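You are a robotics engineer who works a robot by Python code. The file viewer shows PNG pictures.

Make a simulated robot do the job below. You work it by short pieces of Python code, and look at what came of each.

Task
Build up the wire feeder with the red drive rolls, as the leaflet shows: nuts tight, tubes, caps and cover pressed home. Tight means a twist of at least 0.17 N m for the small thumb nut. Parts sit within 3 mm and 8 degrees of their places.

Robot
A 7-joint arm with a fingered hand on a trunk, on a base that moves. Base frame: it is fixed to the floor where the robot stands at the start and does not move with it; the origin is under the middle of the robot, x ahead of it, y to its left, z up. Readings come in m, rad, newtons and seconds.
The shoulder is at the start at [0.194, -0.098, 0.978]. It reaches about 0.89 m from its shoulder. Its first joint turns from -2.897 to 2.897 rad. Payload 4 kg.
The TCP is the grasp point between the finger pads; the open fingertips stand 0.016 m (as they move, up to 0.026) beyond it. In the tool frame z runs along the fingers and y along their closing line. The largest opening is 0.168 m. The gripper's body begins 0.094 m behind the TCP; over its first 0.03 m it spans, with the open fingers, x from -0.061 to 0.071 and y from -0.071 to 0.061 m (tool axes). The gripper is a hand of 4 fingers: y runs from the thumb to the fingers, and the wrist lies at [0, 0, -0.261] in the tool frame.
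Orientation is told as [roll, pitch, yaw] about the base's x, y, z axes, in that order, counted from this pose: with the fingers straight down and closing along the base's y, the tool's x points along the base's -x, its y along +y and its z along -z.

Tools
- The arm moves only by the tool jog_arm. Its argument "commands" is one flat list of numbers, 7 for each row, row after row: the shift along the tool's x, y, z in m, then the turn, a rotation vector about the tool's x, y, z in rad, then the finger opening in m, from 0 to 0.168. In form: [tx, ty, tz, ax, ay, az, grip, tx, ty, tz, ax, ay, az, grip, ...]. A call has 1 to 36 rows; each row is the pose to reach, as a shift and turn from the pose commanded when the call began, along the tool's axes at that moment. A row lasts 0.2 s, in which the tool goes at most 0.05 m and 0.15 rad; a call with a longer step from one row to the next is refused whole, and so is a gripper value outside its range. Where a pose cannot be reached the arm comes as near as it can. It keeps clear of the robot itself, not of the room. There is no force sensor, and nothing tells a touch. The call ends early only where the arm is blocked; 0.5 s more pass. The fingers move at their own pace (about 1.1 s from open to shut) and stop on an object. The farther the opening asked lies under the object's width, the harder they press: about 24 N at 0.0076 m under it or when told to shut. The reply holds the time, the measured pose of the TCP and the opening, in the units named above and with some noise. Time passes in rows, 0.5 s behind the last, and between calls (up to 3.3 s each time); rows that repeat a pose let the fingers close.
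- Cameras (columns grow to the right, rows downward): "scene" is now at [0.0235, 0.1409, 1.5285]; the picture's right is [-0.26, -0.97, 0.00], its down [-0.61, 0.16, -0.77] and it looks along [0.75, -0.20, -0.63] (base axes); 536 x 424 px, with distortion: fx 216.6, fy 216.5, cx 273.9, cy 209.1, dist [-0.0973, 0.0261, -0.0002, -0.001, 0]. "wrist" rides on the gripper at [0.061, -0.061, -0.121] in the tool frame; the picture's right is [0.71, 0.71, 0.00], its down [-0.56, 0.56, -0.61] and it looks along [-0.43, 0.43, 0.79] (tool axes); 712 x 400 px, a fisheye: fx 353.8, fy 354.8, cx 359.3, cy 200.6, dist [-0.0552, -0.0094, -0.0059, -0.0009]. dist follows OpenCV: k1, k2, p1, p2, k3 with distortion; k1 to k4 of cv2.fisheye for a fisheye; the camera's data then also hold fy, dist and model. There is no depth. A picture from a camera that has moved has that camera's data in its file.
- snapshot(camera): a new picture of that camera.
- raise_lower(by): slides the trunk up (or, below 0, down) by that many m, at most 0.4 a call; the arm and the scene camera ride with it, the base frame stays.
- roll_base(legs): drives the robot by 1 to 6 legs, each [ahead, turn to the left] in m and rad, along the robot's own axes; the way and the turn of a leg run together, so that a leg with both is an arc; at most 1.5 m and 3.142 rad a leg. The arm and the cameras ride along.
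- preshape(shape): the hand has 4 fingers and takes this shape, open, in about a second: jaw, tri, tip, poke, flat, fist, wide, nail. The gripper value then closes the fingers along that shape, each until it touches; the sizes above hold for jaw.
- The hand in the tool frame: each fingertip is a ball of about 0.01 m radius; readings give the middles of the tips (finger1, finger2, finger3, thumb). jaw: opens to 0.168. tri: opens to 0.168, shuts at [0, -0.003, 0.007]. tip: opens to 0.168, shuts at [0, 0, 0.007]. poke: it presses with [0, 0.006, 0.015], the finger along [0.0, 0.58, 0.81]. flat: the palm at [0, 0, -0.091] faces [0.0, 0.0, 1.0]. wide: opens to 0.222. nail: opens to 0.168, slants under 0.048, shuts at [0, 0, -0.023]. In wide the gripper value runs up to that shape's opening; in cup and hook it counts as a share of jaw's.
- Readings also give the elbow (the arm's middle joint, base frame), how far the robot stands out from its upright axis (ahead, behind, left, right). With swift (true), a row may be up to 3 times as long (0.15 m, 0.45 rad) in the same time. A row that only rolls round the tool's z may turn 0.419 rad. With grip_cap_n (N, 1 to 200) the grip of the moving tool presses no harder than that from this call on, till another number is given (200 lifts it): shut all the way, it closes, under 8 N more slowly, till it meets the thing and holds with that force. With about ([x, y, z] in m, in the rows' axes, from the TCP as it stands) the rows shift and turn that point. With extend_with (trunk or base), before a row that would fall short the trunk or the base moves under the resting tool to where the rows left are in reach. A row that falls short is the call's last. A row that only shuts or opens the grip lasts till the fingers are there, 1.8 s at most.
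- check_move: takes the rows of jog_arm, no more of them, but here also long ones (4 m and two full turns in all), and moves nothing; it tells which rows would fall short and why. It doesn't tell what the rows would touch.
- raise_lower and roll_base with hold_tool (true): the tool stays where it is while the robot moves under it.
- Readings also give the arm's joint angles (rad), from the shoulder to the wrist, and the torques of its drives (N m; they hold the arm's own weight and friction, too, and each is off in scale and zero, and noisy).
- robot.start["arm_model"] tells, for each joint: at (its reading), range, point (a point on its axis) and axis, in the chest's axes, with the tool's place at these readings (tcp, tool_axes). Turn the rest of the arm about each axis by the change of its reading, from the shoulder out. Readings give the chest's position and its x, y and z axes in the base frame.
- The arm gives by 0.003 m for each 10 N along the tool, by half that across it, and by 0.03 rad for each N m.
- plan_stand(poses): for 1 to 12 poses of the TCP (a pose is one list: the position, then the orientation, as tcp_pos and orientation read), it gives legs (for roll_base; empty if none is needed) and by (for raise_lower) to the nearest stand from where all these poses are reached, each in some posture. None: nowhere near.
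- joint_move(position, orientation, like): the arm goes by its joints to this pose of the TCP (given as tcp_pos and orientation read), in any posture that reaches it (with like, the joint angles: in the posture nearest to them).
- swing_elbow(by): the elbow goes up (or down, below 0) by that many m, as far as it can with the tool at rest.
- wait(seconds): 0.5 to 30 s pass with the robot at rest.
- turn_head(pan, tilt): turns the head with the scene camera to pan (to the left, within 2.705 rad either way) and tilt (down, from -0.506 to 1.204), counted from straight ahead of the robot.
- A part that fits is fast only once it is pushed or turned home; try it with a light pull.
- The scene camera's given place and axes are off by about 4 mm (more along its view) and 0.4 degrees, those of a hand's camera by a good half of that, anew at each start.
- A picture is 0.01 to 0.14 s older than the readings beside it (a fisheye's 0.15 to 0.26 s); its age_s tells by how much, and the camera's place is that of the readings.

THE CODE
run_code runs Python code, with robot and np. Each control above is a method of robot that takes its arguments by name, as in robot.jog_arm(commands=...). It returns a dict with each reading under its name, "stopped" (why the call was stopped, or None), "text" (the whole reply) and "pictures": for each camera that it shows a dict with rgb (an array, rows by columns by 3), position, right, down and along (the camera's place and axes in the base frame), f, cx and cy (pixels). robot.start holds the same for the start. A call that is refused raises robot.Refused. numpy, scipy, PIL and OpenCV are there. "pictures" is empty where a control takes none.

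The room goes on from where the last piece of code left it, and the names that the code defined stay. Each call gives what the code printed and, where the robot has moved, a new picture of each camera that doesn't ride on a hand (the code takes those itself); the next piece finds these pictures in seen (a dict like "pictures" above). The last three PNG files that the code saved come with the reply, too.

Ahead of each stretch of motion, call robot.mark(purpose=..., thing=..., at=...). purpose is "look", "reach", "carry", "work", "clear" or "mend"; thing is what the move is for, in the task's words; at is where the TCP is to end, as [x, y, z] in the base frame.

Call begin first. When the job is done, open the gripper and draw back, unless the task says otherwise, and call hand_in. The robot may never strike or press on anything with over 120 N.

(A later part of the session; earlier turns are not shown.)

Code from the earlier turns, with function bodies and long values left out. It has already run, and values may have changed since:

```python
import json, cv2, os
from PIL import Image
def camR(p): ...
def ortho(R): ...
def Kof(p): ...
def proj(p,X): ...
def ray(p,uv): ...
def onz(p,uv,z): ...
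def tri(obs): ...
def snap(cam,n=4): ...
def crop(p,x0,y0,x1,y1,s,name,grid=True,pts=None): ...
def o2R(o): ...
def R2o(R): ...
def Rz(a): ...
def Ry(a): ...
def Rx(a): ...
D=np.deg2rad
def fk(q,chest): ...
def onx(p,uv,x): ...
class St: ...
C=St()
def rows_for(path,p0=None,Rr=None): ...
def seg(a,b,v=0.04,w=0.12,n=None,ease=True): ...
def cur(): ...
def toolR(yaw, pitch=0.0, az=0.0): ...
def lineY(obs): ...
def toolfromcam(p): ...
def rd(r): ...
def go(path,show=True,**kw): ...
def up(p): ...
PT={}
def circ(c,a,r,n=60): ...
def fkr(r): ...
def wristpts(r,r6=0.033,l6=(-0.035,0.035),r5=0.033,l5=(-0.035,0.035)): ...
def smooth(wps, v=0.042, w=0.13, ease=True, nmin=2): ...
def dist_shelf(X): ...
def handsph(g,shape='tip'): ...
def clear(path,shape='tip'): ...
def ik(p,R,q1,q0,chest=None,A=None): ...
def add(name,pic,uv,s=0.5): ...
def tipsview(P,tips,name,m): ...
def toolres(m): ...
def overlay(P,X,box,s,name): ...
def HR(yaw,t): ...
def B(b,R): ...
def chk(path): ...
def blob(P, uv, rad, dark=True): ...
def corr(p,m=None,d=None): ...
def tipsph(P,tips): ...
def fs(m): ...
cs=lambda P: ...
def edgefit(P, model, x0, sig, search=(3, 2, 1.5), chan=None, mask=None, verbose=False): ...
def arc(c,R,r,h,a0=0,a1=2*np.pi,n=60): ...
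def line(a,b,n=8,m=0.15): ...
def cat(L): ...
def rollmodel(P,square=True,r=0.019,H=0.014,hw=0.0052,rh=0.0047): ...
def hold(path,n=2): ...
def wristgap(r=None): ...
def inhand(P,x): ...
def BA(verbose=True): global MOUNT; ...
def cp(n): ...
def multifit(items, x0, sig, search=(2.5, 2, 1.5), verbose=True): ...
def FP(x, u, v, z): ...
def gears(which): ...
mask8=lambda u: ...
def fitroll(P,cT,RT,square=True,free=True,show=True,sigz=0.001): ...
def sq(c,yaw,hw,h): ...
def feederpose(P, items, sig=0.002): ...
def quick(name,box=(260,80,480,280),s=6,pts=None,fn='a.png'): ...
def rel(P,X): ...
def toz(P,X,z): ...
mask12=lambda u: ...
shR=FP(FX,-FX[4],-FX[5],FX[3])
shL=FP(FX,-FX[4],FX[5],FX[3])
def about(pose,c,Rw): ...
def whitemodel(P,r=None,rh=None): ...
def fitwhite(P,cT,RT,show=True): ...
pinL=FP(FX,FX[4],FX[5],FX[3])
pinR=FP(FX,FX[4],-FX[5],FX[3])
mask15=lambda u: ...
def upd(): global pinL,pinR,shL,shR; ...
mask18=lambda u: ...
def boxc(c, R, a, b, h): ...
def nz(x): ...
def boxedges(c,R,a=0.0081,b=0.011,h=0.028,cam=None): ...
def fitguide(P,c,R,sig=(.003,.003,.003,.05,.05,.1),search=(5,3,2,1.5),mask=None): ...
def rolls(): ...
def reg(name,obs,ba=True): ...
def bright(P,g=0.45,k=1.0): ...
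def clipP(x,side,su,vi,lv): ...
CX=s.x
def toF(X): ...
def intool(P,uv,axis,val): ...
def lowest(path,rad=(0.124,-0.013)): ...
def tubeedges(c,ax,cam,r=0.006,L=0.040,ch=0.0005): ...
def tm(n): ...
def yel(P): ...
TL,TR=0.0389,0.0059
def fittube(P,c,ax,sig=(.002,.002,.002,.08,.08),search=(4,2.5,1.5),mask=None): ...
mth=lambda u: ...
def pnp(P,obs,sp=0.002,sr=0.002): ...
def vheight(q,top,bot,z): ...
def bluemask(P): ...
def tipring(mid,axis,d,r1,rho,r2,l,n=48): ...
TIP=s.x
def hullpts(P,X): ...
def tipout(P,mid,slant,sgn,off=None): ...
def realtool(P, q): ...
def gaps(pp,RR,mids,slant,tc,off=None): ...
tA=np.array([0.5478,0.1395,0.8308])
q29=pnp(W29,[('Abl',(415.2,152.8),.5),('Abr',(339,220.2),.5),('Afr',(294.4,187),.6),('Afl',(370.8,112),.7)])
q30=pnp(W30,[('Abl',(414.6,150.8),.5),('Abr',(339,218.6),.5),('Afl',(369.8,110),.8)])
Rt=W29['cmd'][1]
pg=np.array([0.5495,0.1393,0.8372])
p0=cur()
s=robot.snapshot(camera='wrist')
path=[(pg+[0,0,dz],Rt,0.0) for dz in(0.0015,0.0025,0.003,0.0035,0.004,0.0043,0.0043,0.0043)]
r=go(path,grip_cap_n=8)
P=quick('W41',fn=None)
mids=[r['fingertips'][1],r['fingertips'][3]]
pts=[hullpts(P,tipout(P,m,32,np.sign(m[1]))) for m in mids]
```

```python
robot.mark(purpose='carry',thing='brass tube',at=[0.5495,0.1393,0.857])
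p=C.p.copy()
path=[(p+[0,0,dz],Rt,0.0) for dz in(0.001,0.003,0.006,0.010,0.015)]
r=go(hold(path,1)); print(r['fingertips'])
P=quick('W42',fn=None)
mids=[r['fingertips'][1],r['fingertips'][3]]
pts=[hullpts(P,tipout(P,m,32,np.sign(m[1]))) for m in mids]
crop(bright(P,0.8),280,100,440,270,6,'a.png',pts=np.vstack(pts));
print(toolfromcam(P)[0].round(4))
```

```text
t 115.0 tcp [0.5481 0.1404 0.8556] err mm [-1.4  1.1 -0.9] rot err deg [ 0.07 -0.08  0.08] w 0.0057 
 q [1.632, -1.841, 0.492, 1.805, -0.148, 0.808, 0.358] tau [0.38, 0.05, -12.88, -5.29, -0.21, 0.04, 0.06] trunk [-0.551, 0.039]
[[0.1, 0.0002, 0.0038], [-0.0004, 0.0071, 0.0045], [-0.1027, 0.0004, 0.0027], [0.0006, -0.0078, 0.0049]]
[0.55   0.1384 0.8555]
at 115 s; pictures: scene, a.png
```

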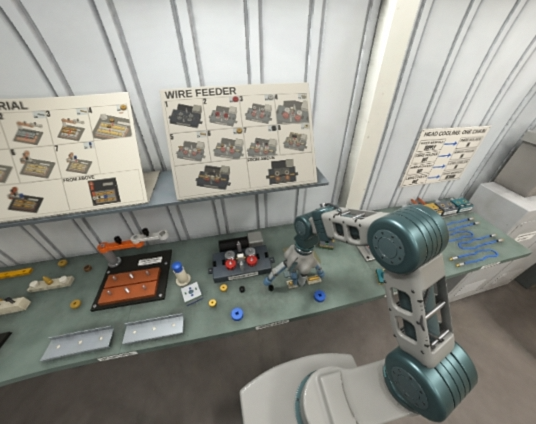

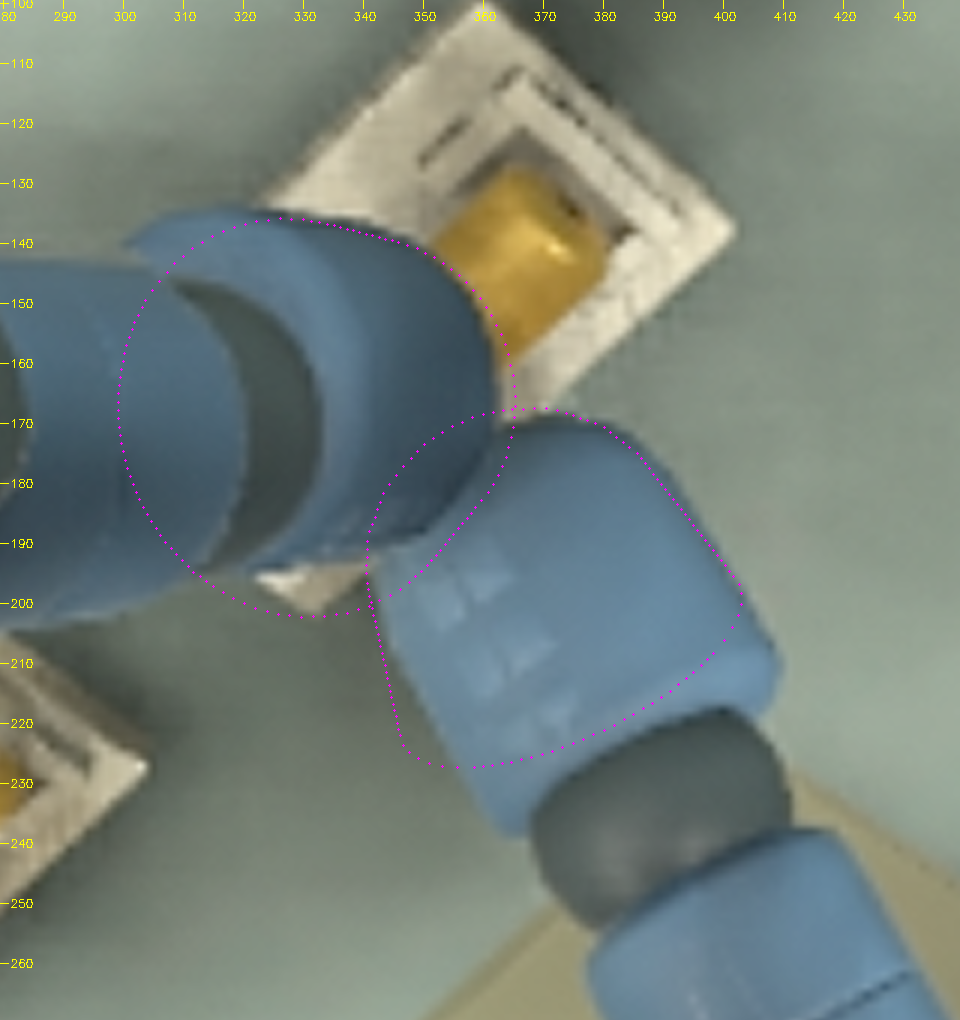

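```python
Re=HR(0.3,6)
pe=np.array([0.5500,0.1395,0.8435])
robot.mark(purpose='mend',thing='brass tube',at=list(pe))
Rm=toolR(D(-45),D(4),D(40))
path=smooth([cur(),(np.array([0.5497,0.1392,0.868]),Rm,0.052),(np.array([0.5495,0.1395,0.860]),Re,0.052)],v=0.03,w=0.14)
path=[(p,R,0.052) for p,R,g in path]
path+=[(pe+[0,0,0.007],Re,0.052),(pe,Re,0.052)]
chk(path); print(len(path)); r=go(hold(path,2)); print(r['fingertips'])
P=quick('W43',fn=None)
mids=[r['fingertips'][1],r['fingertips'][3]]
pts=[hullpts(P,tipout(P,m,27,np.sign(m[1]))) for m in mids]
pts.append(proj(corr(P),tubeedges(tA,np.array([0,1.,0]),corr(P)['position'],TR,TL)[0]))
pts.append(proj(corr(P),np.array([PT[k] for k in('Afl','Abl','Abr','Afr')])))
crop(bright(P,0.8),260,80,460,270,6,'a.png',pts=np.vstack(pts));
print(toolfromcam(P)[0].round(4))
```

```text
15
t 118.5 tcp [0.5505 0.1383 0.8443] err mm [ 0.5 -1.2  0.8] rot err deg [ 0.17 -0.19  0.  ] w 0.0518 
 q [1.567, -1.913, 0.442, 1.953, 0.049, 0.646, -1.218] tau [0.75, 0.01, -12.65, -5.1, 0.18, -0.08, 0.09] trunk [-0.551, 0.039]
[[0.124, 0.0006, -0.013], [-0.0001, 0.0356, 0.0065], [-0.1234, 0.0003, -0.0125], [0.0001, -0.0349, 0.0069]]
[0.5491 0.1402 0.8444]
at 119 s; pictures: scene, a.png
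```

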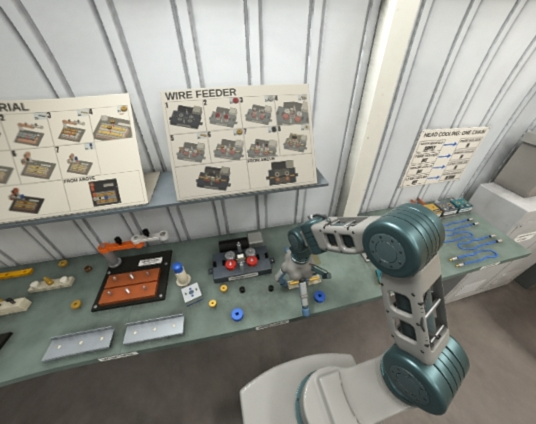

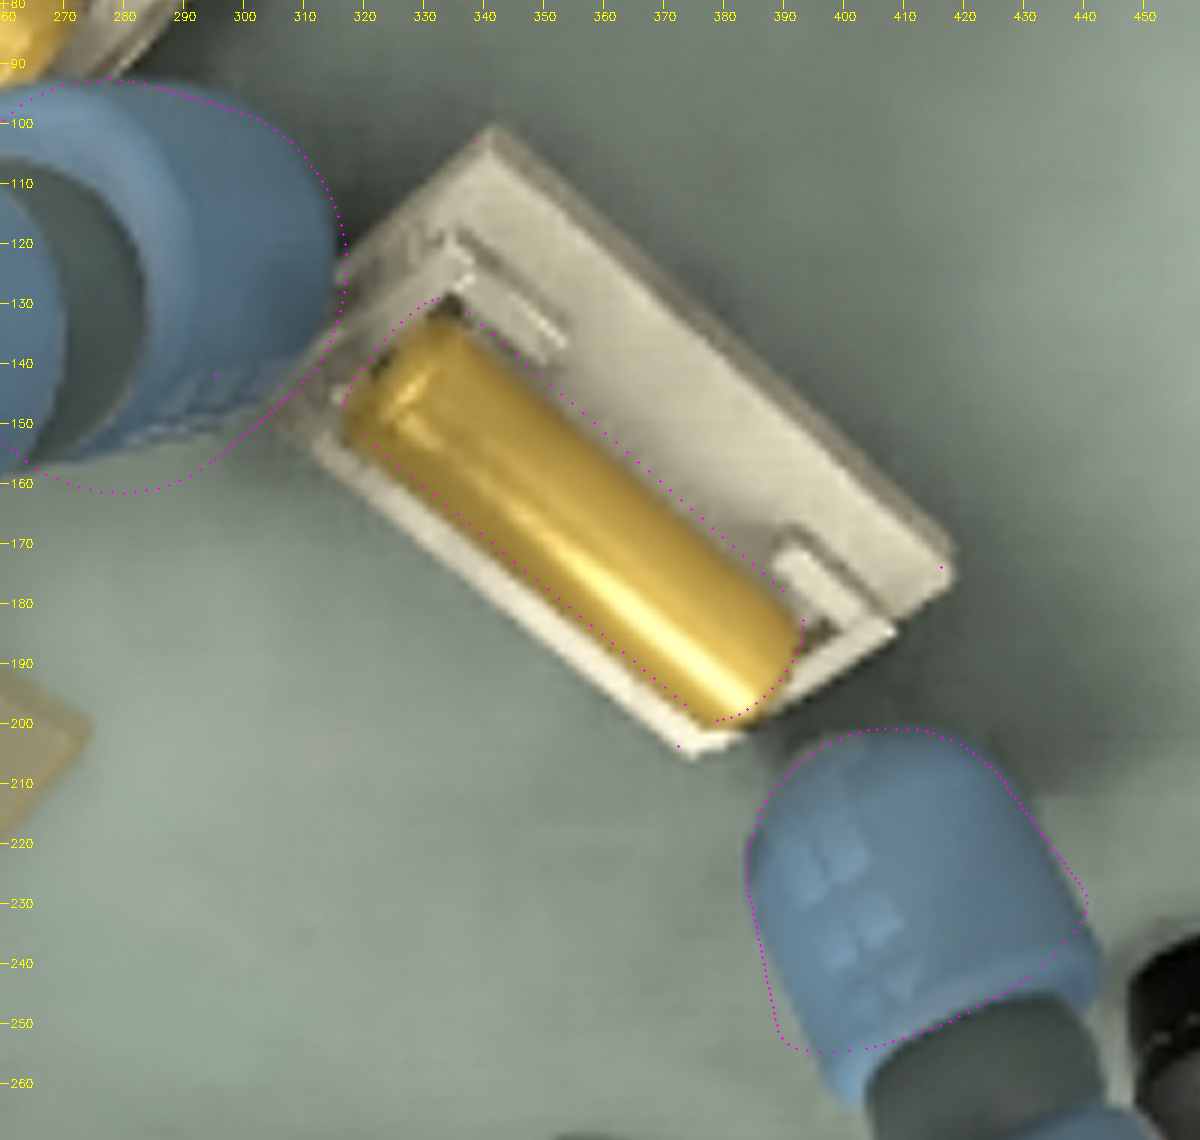

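```python
q43=pnp(W43,[('Afr',(341.5,103),.6),('Afl',(418.6,174.5),.6),('Abl',(374.6,205.8),.5),('Abr',(305.3,151),.7)])
pp,RR=realtool(W43,q43); print(pp.round(4))
def balls(pp,RR,mids,slant):
    out=[]
    for m in mids:
        sgn=np.sign(m[1]); axis=np.array([0,-sgn*np.sin(D(slant)),np.cos(D(slant))])
        out.append(pp+RR@(np.array(m)+TIP[4:7]+axis*(TIP[0]-TIP[2])))
    return np.array(out)
print(balls(pp,RR,[(0,.0353,.0067),(0,-.0353,.0067)],27).round(4))
x,sd=multifit([(dict(yel(q43),done=True),lambda x:tubeedges(x[:3],np.array([x[3],1.,0]),q43['position'],TR,TL),None)],np.r_[tA,0],np.array([.002,.002,.0003,.03]),search=(3,2,1.5)); print(x.round(4),sd.round(4))
# heights of the gearbox behind the right clips
for n in (1,2,8,14,26):
    P=globals()['W%d'%n]; print(n,P['position'].round(3),P['along'].round(2))
Image.fromarray(np.vstack([cv2.resize(bright(globals()['W%d'%n],0.7)['rgb'],None,fx=1.6,fy=1.6,interpolation=cv2.INTER_CUBIC) for n in (2,25)])).save('a.png')
```

```text
pose fix mm/mrad [-0.92 -3.27  2.4   0.06  1.73 -1.98] sd [0.39 0.34 0.68] max res 8.9
[0.5482 0.1369 0.8468]
[[0.5469 0.1722 0.843 ]
 [0.5472 0.0988 0.8427]]
n [90] med 0.11199999999999999
[ 0.5474  0.1368  0.8341 -0.0078] [0.0003 0.0002 0.0005 0.0047]
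1 [0.422 0.271 1.216] [ 0.41  0.45 -0.79]
2 [0.41  0.154 1.012] [ 0.56  0.44 -0.7 ]
8 [0.553 0.242 1.02 ] [ 0.67  0.28 -0.69]
14 [0.378 0.24  0.954] [ 0.73  0.32 -0.61]
26 [0.488 0.185 0.996] [ 0.43 -0.35 -0.83]
at 119 s; pictures: a.png
```

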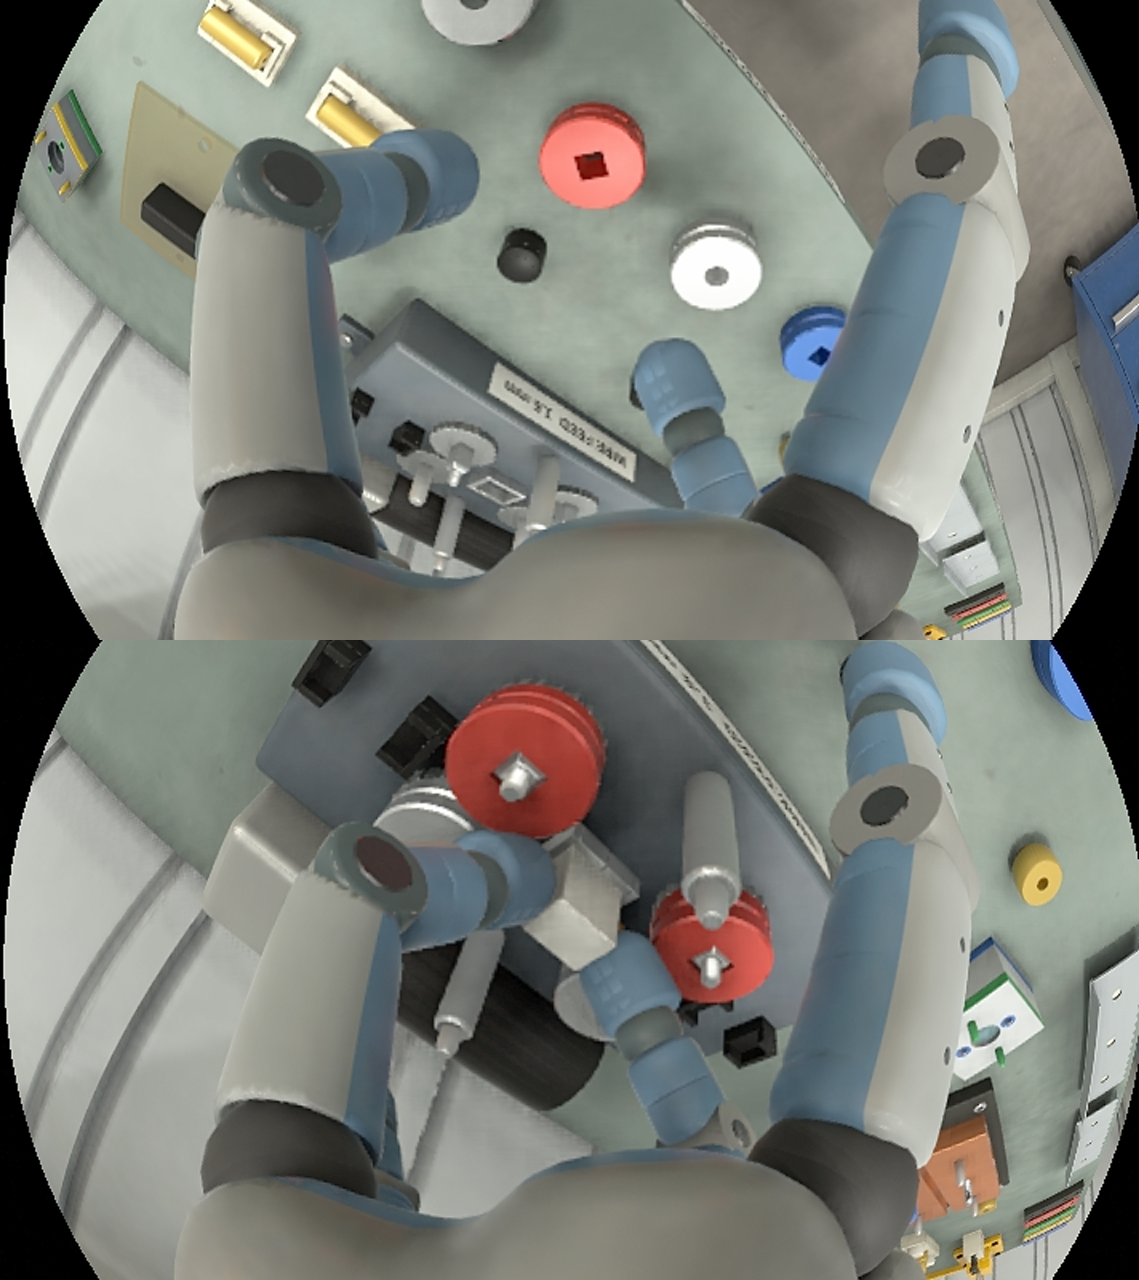

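```python
q43=pnp(W43,[('Afr',(341.5,103),.6),('Afl',(418.6,174.5),.6),('Abl',(374.6,205.8),.5)])
pp,RR=realtool(W43,q43); print(pp.round(4))
print(balls(pp,RR,[(0,.0353,.0067),(0,-.0353,.0067)],27).round(4))
x,sd=multifit([(dict(yel(q43),done=True),lambda x:tubeedges(x[:3],np.array([x[3],1.,0]),q43['position'],TR,TL),None)],np.r_[tA,0],np.array([.002,.002,.0003,.03]),search=(3,2,1.5)); print(x.round(4),sd.round(4))
crop(bright(W25,0.7),100,50,260,230,5,'a.png'); crop(bright(W26,0.7),520,180,712,400,5,'b.png')
print(W25['position'],W26['position'])
for n in range(3,25):
    P=globals()['W%d'%n]; print(n,P['position'].round(3),proj(corr(P),[[0.735,0.25,0.88]]).round(0))
```

```text
pose fix mm/mrad [ 1.16 -0.45 -1.27 -0.4   0.43  0.65] sd [0.41 0.4  0.74] max res 1.5
[0.5503 0.1397 0.8432]
[[0.5489 0.175  0.8393]
 [0.5494 0.1016 0.839 ]]
n [92] med 0.11199999999999999
[ 0.5493  0.1394  0.8307 -0.01  ] [0.0002 0.0001 0.0003 0.0048]
[0.582  0.2558 0.993 ] [0.4878 0.185  0.9957]
3 [0.389 0.231 0.965] [[387. 389.]]
4 [0.388 0.231 0.946] [[384. 407.]]
5 [0.388 0.229 0.944] [[385. 409.]]
6 [0.388 0.229 0.944] [[385. 408.]]
7 [0.388 0.229 0.944] [[385. 408.]]
8 [0.553 0.242 1.02 ] [[254. 208.]]
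9 [0.553 0.243 0.997] [[241. 235.]]
10 [0.554 0.244 0.985] [[233. 249.]]
11 [0.373 0.494 0.965] [[207. 354.]]
12 [0.618 0.26  1.014] [[151. -19.]]
13 [0.614 0.262 0.987] [[109.   4.]]
14 [0.378 0.24  0.954] [[188. 299.]]
15 [0.582 0.316 1.004] [[163.  91.]]
16 [0.582 0.318 0.976] [[134. 121.]]
17 [0.386 0.062 0.952] [[223. 327.]]
18 [0.605 0.202 1.004] [[265. 135.]]
19 [0.606 0.205 0.975] [[240. 170.]]
20 [ 0.442 -0.466  1.005] [[733. 298.]]
21 [ 0.456 -0.48   0.96 ] [[718. 337.]]
22 [ 0.454 -0.479  0.953] [[720. 336.]]
23 [ 0.452 -0.475  1.   ] [[720. 318.]]
24 [0.585 0.256 1.008] [[189. 124.]]
at 119 s; pictures: a.png, b.png
```

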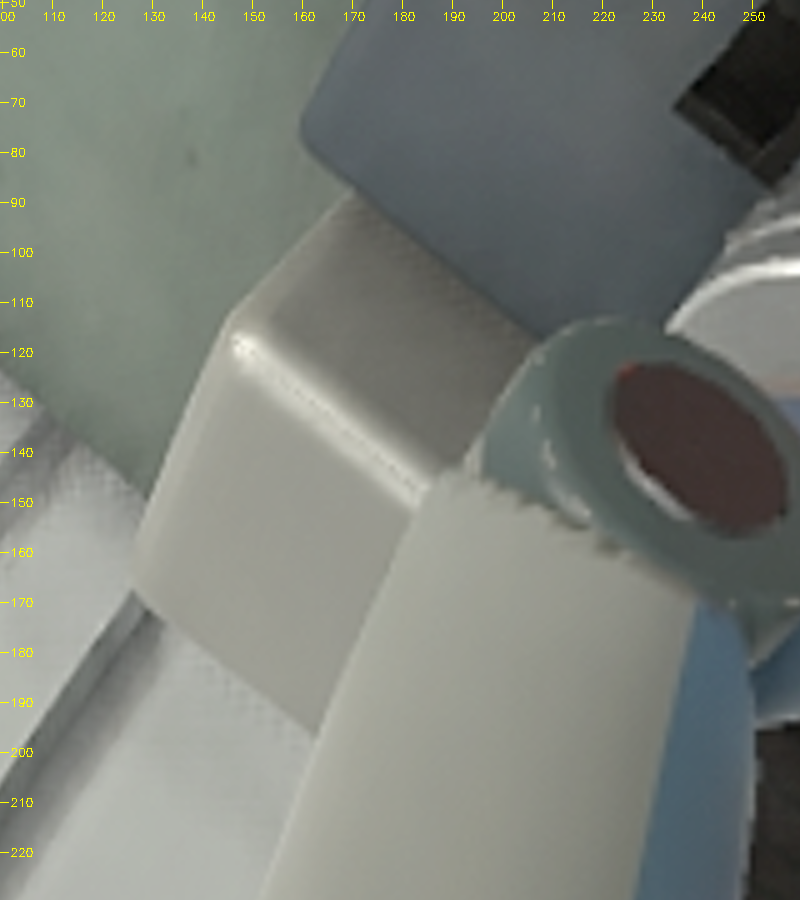

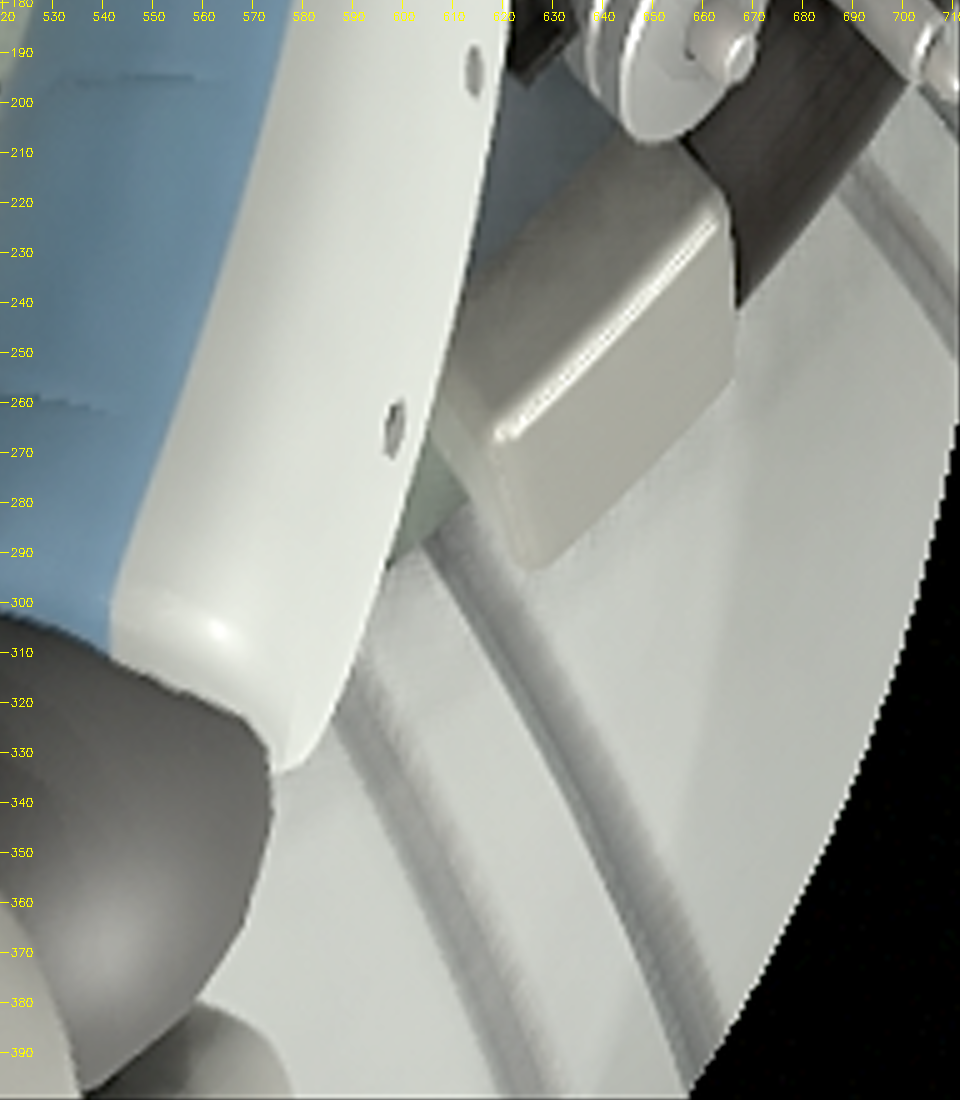

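```python
for a,b in(((146.5,118),(619.5,267)),((126.5,167),(625.5,293))):
    X,e=tri([(corr(W25),a),(corr(W26),b)]); print(X.round(4),np.round(e,4))
print(onz(corr(W26),[(664,222),(667,256)],0.889).round(3))
```

```text
[0.7373 0.2258 0.8759] [0. 0.]
[0.8015 0.2262 0.8719] [0.0002 0.0002]
[[0.711 0.27  0.889]
 [0.767 0.272 0.889]]
at 119 s; pictures: none, as the robot has not moved
```

```python
pe=np.array([0.5501,0.1405,0.8406])
robot.mark(purpose='reach',thing='brass tube',at=list(pe))
go([(pe,Re,0.049),(pe,Re,0.049),(pe,Re,0.0)],grip_cap_n=8); print(C.last['fingertips'])
robot.mark(purpose='carry',thing='brass tube',at=list(pe+[0,0,0.022]))
path=[(pe+[0,0,dz],Re,0.0) for dz in(0.0007,0.0014,0.0022,0.004,0.008,0.015,0.022)]
r=go(hold(path,1)); print(r['fingertips'])
P=quick('W44',fn=None)
mids=[r['fingertips'][1],r['fingertips'][3]]
pts=[hullpts(P,tipout(P,m,29,np.sign(m[1]))) for m in mids]
crop(bright(P,0.8),260,70,460,260,6,'a.png',pts=np.vstack(pts));
print(toolfromcam(P)[0].round(4))
```

```text
t 120.3 tcp [0.5501 0.1408 0.8405] err mm [ 0.   0.3 -0.1] rot err deg [ 0.17 -0.19  0.  ] w 0.045 
 q [1.566, -1.915, 0.449, 1.957, 0.049, 0.634, -1.213] tau [-0.1, -0.21, -12.21, -5.02, -0.2, -0.13, 0.07] trunk [-0.551, 0.039]
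[[0.1113, -0.0003, -0.0019], [0.0003, 0.0288, 0.0048], [-0.1166, -0.0004, -0.0057], [-0.0006, -0.0313, 0.0064]]
t 122.4 tcp [0.55   0.1403 0.8627] err mm [-0.1 -0.2  0.1] rot err deg [ 0.17 -0.19  0.  ] w 0.0388 
 q [1.592, -1.936, 0.41, 1.918, 0.051, 0.71, -1.222] tau [0.09, 0.3, -12.53, -5.63, 0.19, -0.12, 0.04] trunk [-0.551, 0.039]
[[0.0981, -0.0002, 0.0049], [0.0, 0.0254, 0.0061], [-0.1073, 0.0003, 0.0007], [0.0003, -0.0265, 0.0059]]
[0.5497 0.1405 0.8619]
at 122 s; pictures: scene, a.png
```

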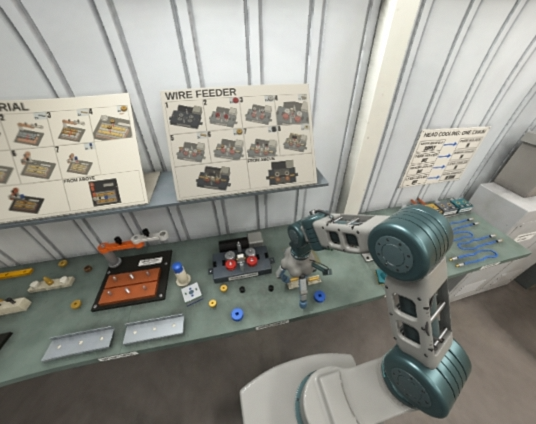

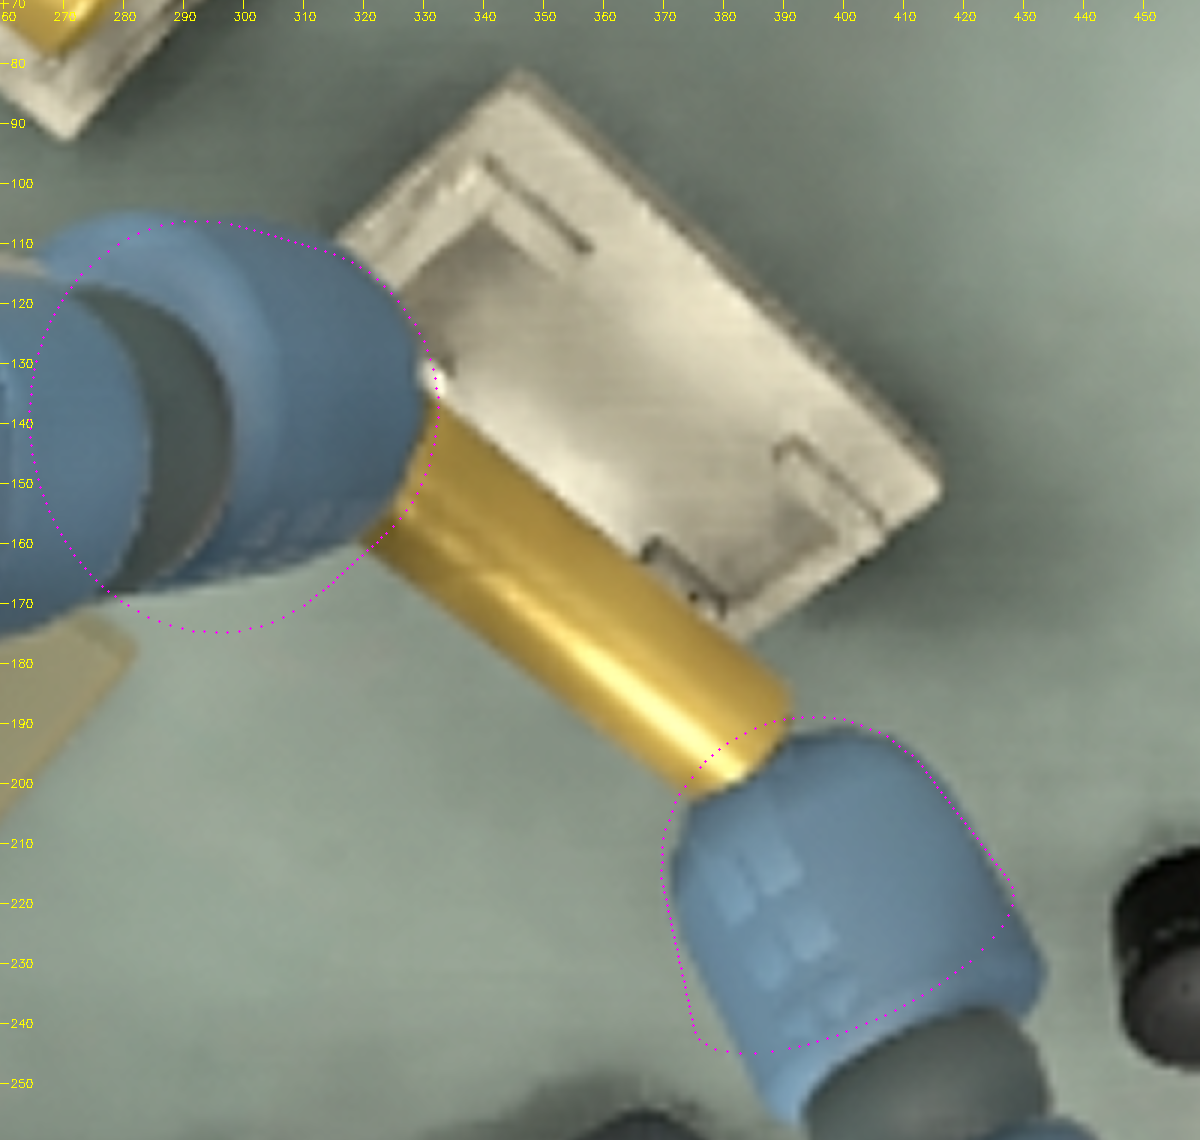

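```python
def tubeinhand(P,c0,sig=(.0015,.0015,.0012,.06,.06),show='a.png'):
    pp,RR=toolfromcam(P); q=dict(corr(P),done=True)
    def m(x):
        ax=np.array([x[3],1,x[4]]); return tubeedges(pp+RR@x[:3],RR@ax,q['position'],TR,TL)
    mask=lambda u:(u[:,0]+0.75*u[:,1])>455
    x,sd=multifit([(yel(q),m,mask)],np.r_[c0,0,0],np.array(sig),search=(4,2.5,1.5))
    print('in hand',x[:3].round(4),'dir',np.rad2deg(x[3:]).round(1),'sd',(sd[:3]*1000).round(2),np.rad2deg(sd[3:]).round(1))
    if show: crop(bright(P,0.8),290,110,430,240,7,show,pts=proj(q,m(x)[0]))
    a=np.array([x[3],1,x[4]]); return x[:3],a/np.linalg.norm(a)
pp,RR=realtool(W43,q43)
pred=Re.T@(np.array([0.5493,0.1394,0.8307])-(pp+[0.0001,0.001,-0.0029])); print(pred.round(4))
tT,aT=tubeinhand(W44,pred)
print(FP(CX[:3],0,-0.0825,0.8685),FP(CX[:3],0,0.0825,0.8685),CX)
```

```text
[ 0.0021 -0.0013  0.0094]
n [62] med 0.189
in hand [ 0.0014 -0.0016  0.0106] dir [1.7 0.2] sd [0.49 0.67 1.05] [1.4 2.8]
[0.67203992 0.23891473 0.8685    ] [0.66984916 0.40390019 0.8685    ] [0.67094454 0.32140746 0.01327768 0.00892894 0.05923068 0.07131581
 0.09361451 0.10549031 0.8673692  0.85511627]
at 122 s; pictures: a.png
```

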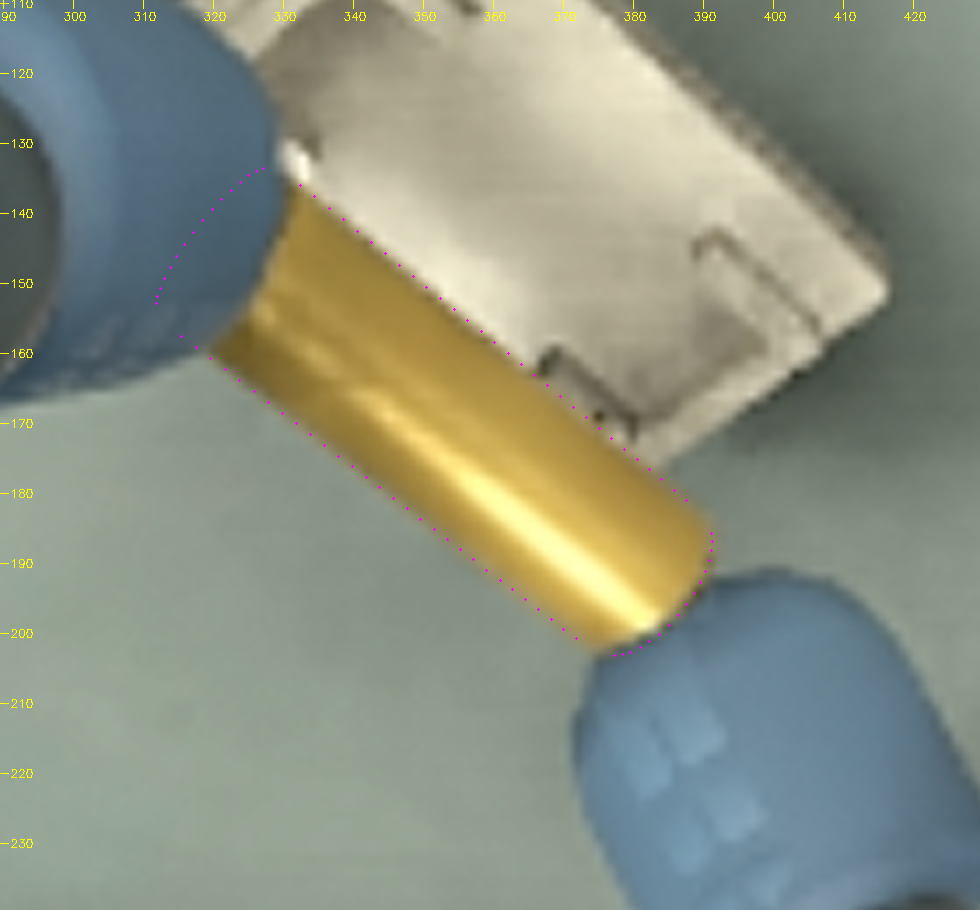

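```python
def dcyl(X,c,r,ztop):
    dr=np.hypot(X[:,0]-c[0],X[:,1]-c[1])-r; dz=X[:,2]-ztop
    return np.where((dr>0)&(dz>0),np.hypot(dr,dz),np.maximum(dr,dz))
def dbox(X,lo,hi):
    d=np.maximum(np.array(lo)-X,X-np.array(hi)); return np.linalg.norm(np.maximum(d,0),axis=1)+np.minimum(d.max(1),0)
def fingersph(half,slant,sgn):
    axis=np.array([0,-sgn*np.sin(D(slant)),np.cos(D(slant))]); c=np.array([0.0015,-0.0015+sgn*half,0.0067])+axis*(-0.003)
    return np.array([np.r_[c-axis*s,0.0114+0.09*s] for s in np.linspace(0,0.018,7)])
def feederdist(X):
    d=[dcyl(X,c,0.019,0.8766) for c in(shR,shL,pinR,pinL)]+[dcyl(X,c,0.003,0.8835) for c in(shR,shL)]+[dcyl(X,c,0.0048,0.8855) for c in(pinR,pinL)]
    U=(X[:,:2]-CX[:2])@Rz(CX[2])[:2,:2]; Y=np.c_[U[:,0],np.abs(U[:,1]),X[:,2]]
    d+=[dbox(Y,(-.0089,.0592,.85),(.0089,.0713,.868)),dbox(Y,(-.0089,.0936,.85),(.0089,.1055,.868))]
    return np.array(d)
print(shR,pinR)
for tau in(0,4,6,8,10,12,15):
    R=Rx(D(tau))@HR(0.76,14); res=[]
    for sgn in(1,-1):
        for h in np.arange(0.016,0,-0.0002):
            c=FP(CX[:3],0,-0.0825,0.8685+h); p=c-R@tT; S=fingersph(0.0285,29,sgn); X=p+S[:,:3]@R.T
            if (feederdist(X).min(0)-S[:,3]).min()<0.0: break
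        res.append(h)
    h=max(res); print(tau,np.round(res,4),'ends above seat: inner',round(h+0.0195*np.sin(D(tau)),4),'outer',round(h-0.0195*np.sin(D(tau)),4))
```

```text
[0.65051896 0.28044955 0.86056508] [0.69115774 0.28095563 0.86056508]
0 [0.0126 0.0022] ends above seat: inner 0.0126 outer 0.0126
4 [0.0104 0.004 ] ends above seat: inner 0.0118 outer 0.009
6 [0.0092 0.005 ] ends above seat: inner 0.0112 outer 0.0072
8 [0.0082 0.006 ] ends above seat: inner 0.0109 outer 0.0055
10 [0.007 0.007] ends above seat: inner 0.0104 outer 0.0036
12 [0.006 0.008] ends above seat: inner 0.0121 outer 0.0039
15 [0.0044 0.0096] ends above seat: inner 0.0146 outer 0.0046
at 122 s; pictures: none, as the robot has not moved
```

```python
RpR=Rx(D(10))@HR(0.76+1.2,14)
cR=FP(CX[:3],0,-0.0832,0.8685+0.0075)
pR=cR-RpR@tT
hov=pR+[0,0,0.012]
robot.mark(purpose='carry',thing='brass tube',at=list(pR))
path=smooth([cur(),(np.array([0.570,0.160,0.895]),Rx(D(3))@HR(0.5,9),0.0),(np.array([0.645,0.222,0.912]),RpR,0.0),(hov,RpR,0.0)],v=0.028,w=0.1)
print(len(path),clear([(p,R,0.039) for p,R,g in path])); chk(path)
r=go(hold(path,2)); print(r['fingertips'],wristgap())
P=quick('W45',fn=None)
t45,a45=tubeinhand(P,tT,show=None)
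keys=['shaftR','pinR','postF','postFsh','shaftL']
pts=[PT[k] for k in keys]+[clipP(CX,-1,su,vi,1) for su in(-1,1) for vi in range(4)]
crop(bright(P,0.6),270,60,500,270,5,'a.png',pts=proj(corr(P),pts)); print(dict(zip(keys,proj(corr(P),pts).round(1).tolist())))
Image.fromarray(bright(P,0.7)['rgb']).resize((1424,800),Image.BICUBIC).save('b.png')
```

```text
8 [0.099 0.093 0.082 0.069 0.055 0.041 0.022 0.014]
t 124.5 tcp [0.6714 0.2392 0.899 ] err mm [0.6 1.3 0.3] rot err deg [ 0.17  0.03 -0.04] w 0.0388 
 q [1.333, -1.714, 0.546, 1.581, -0.084, 0.714, -1.094] tau [0.79, -0.3, -15.04, -6.25, 0.08, -0.47, 0.04] trunk [-0.551, 0.039]
[[0.0981, -0.0002, 0.0049], [0.0, 0.0254, 0.0061], [-0.1077, -0.0002, -0.0002], [0.0003, -0.0265, 0.0059]] 0.0131
n [66] med 0.294
in hand [ 0.005  -0.0035  0.0033] dir [-5.3 16.7] sd [0.61 1.34 1.29] [2.5 5. ]
{'shaftR': [443.7, 183.2], 'pinR': [382.5, 215.6], 'postF': [531.8, 239.5], 'postFsh': [528.4, 223.6], 'shaftL': [507.9, 239.6]}
at 125 s; pictures: scene, a.png, b.png
```

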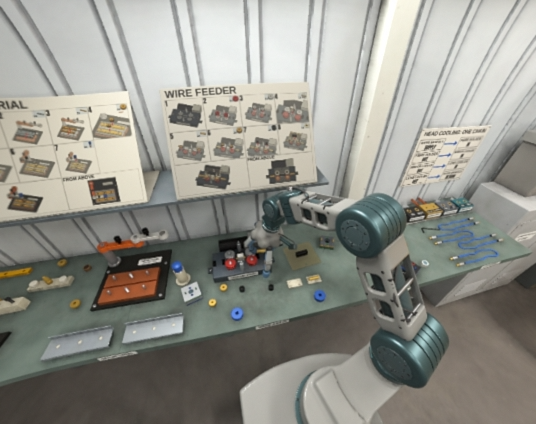

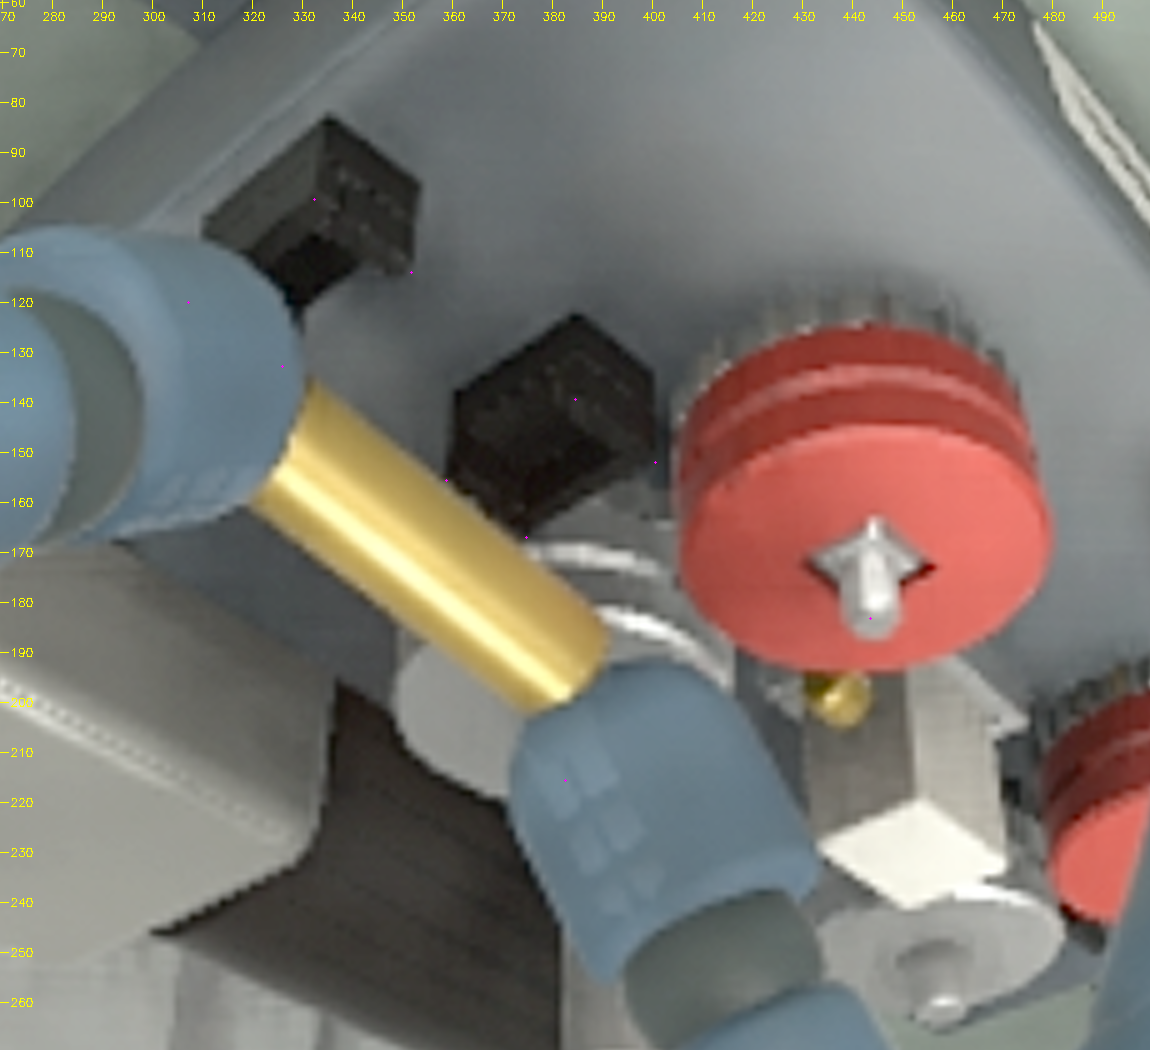

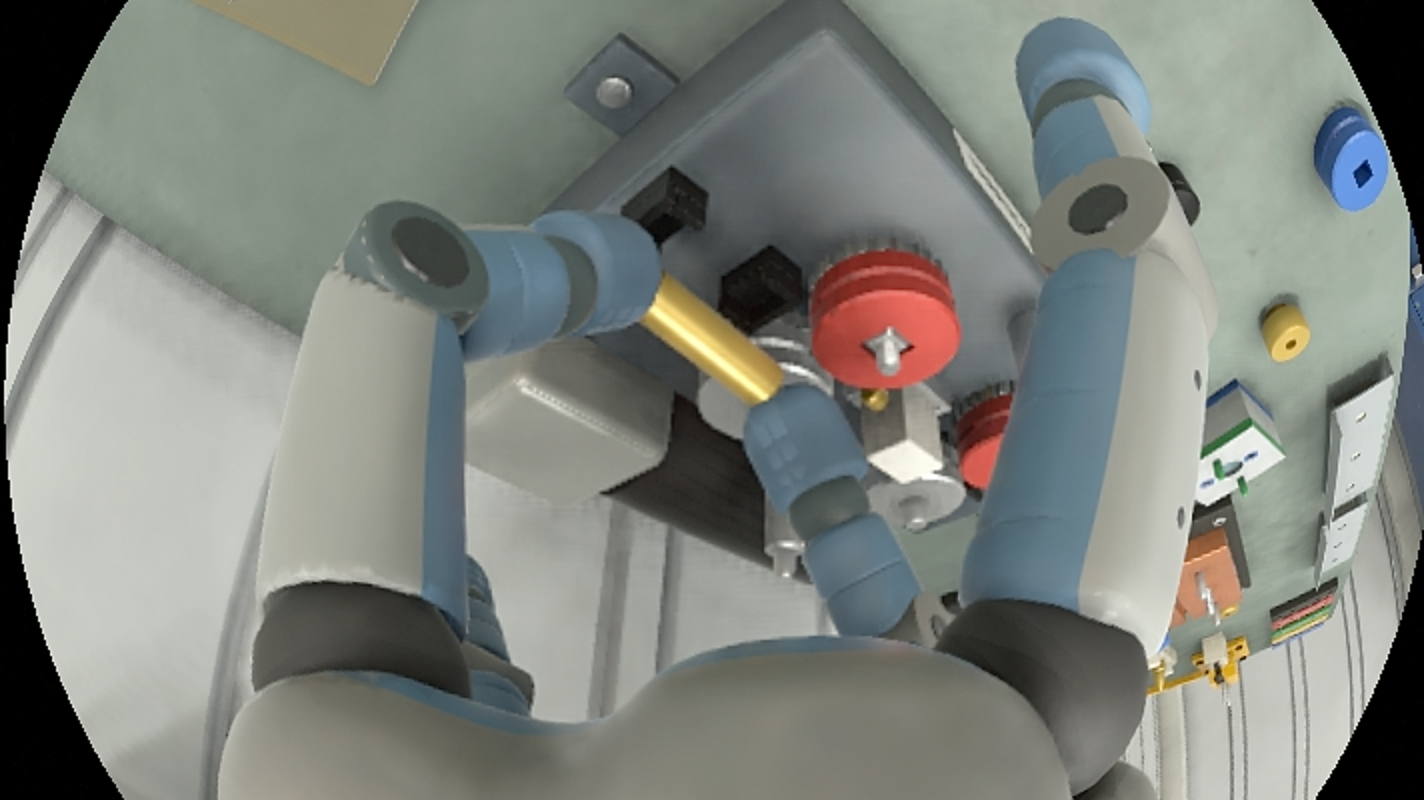

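```python
def clipwire(side,q):
    out=[]
    for v0,v1 in((CX[4],CX[5]),(CX[6],CX[7])):
        cs=[(-CX[3],v0),(CX[3],v0),(CX[3],v1),(-CX[3],v1)]
        for i in range(4):
            a,b=cs[i],cs[(i+1)%4]
            out.append(np.linspace(FP(CX[:3],a[0],side*a[1],CX[8]),FP(CX[:3],b[0],side*b[1],CX[8]),12))
            out.append(np.linspace(FP(CX[:3],a[0],side*a[1],CX[8]),FP(CX[:3],a[0],side*a[1],CX[9]),8))
    return np.vstack(out)
q=corr(W45)
crop(bright(W45,0.5,2.0),300,72,420,182,10,'a.png',pts=proj(q,clipwire(-1,q)));
crop(bright(W45,0.5,2.0),300,72,420,182,10,'b.png');
```

```text
at 125 s; pictures: a.png, b.png
```

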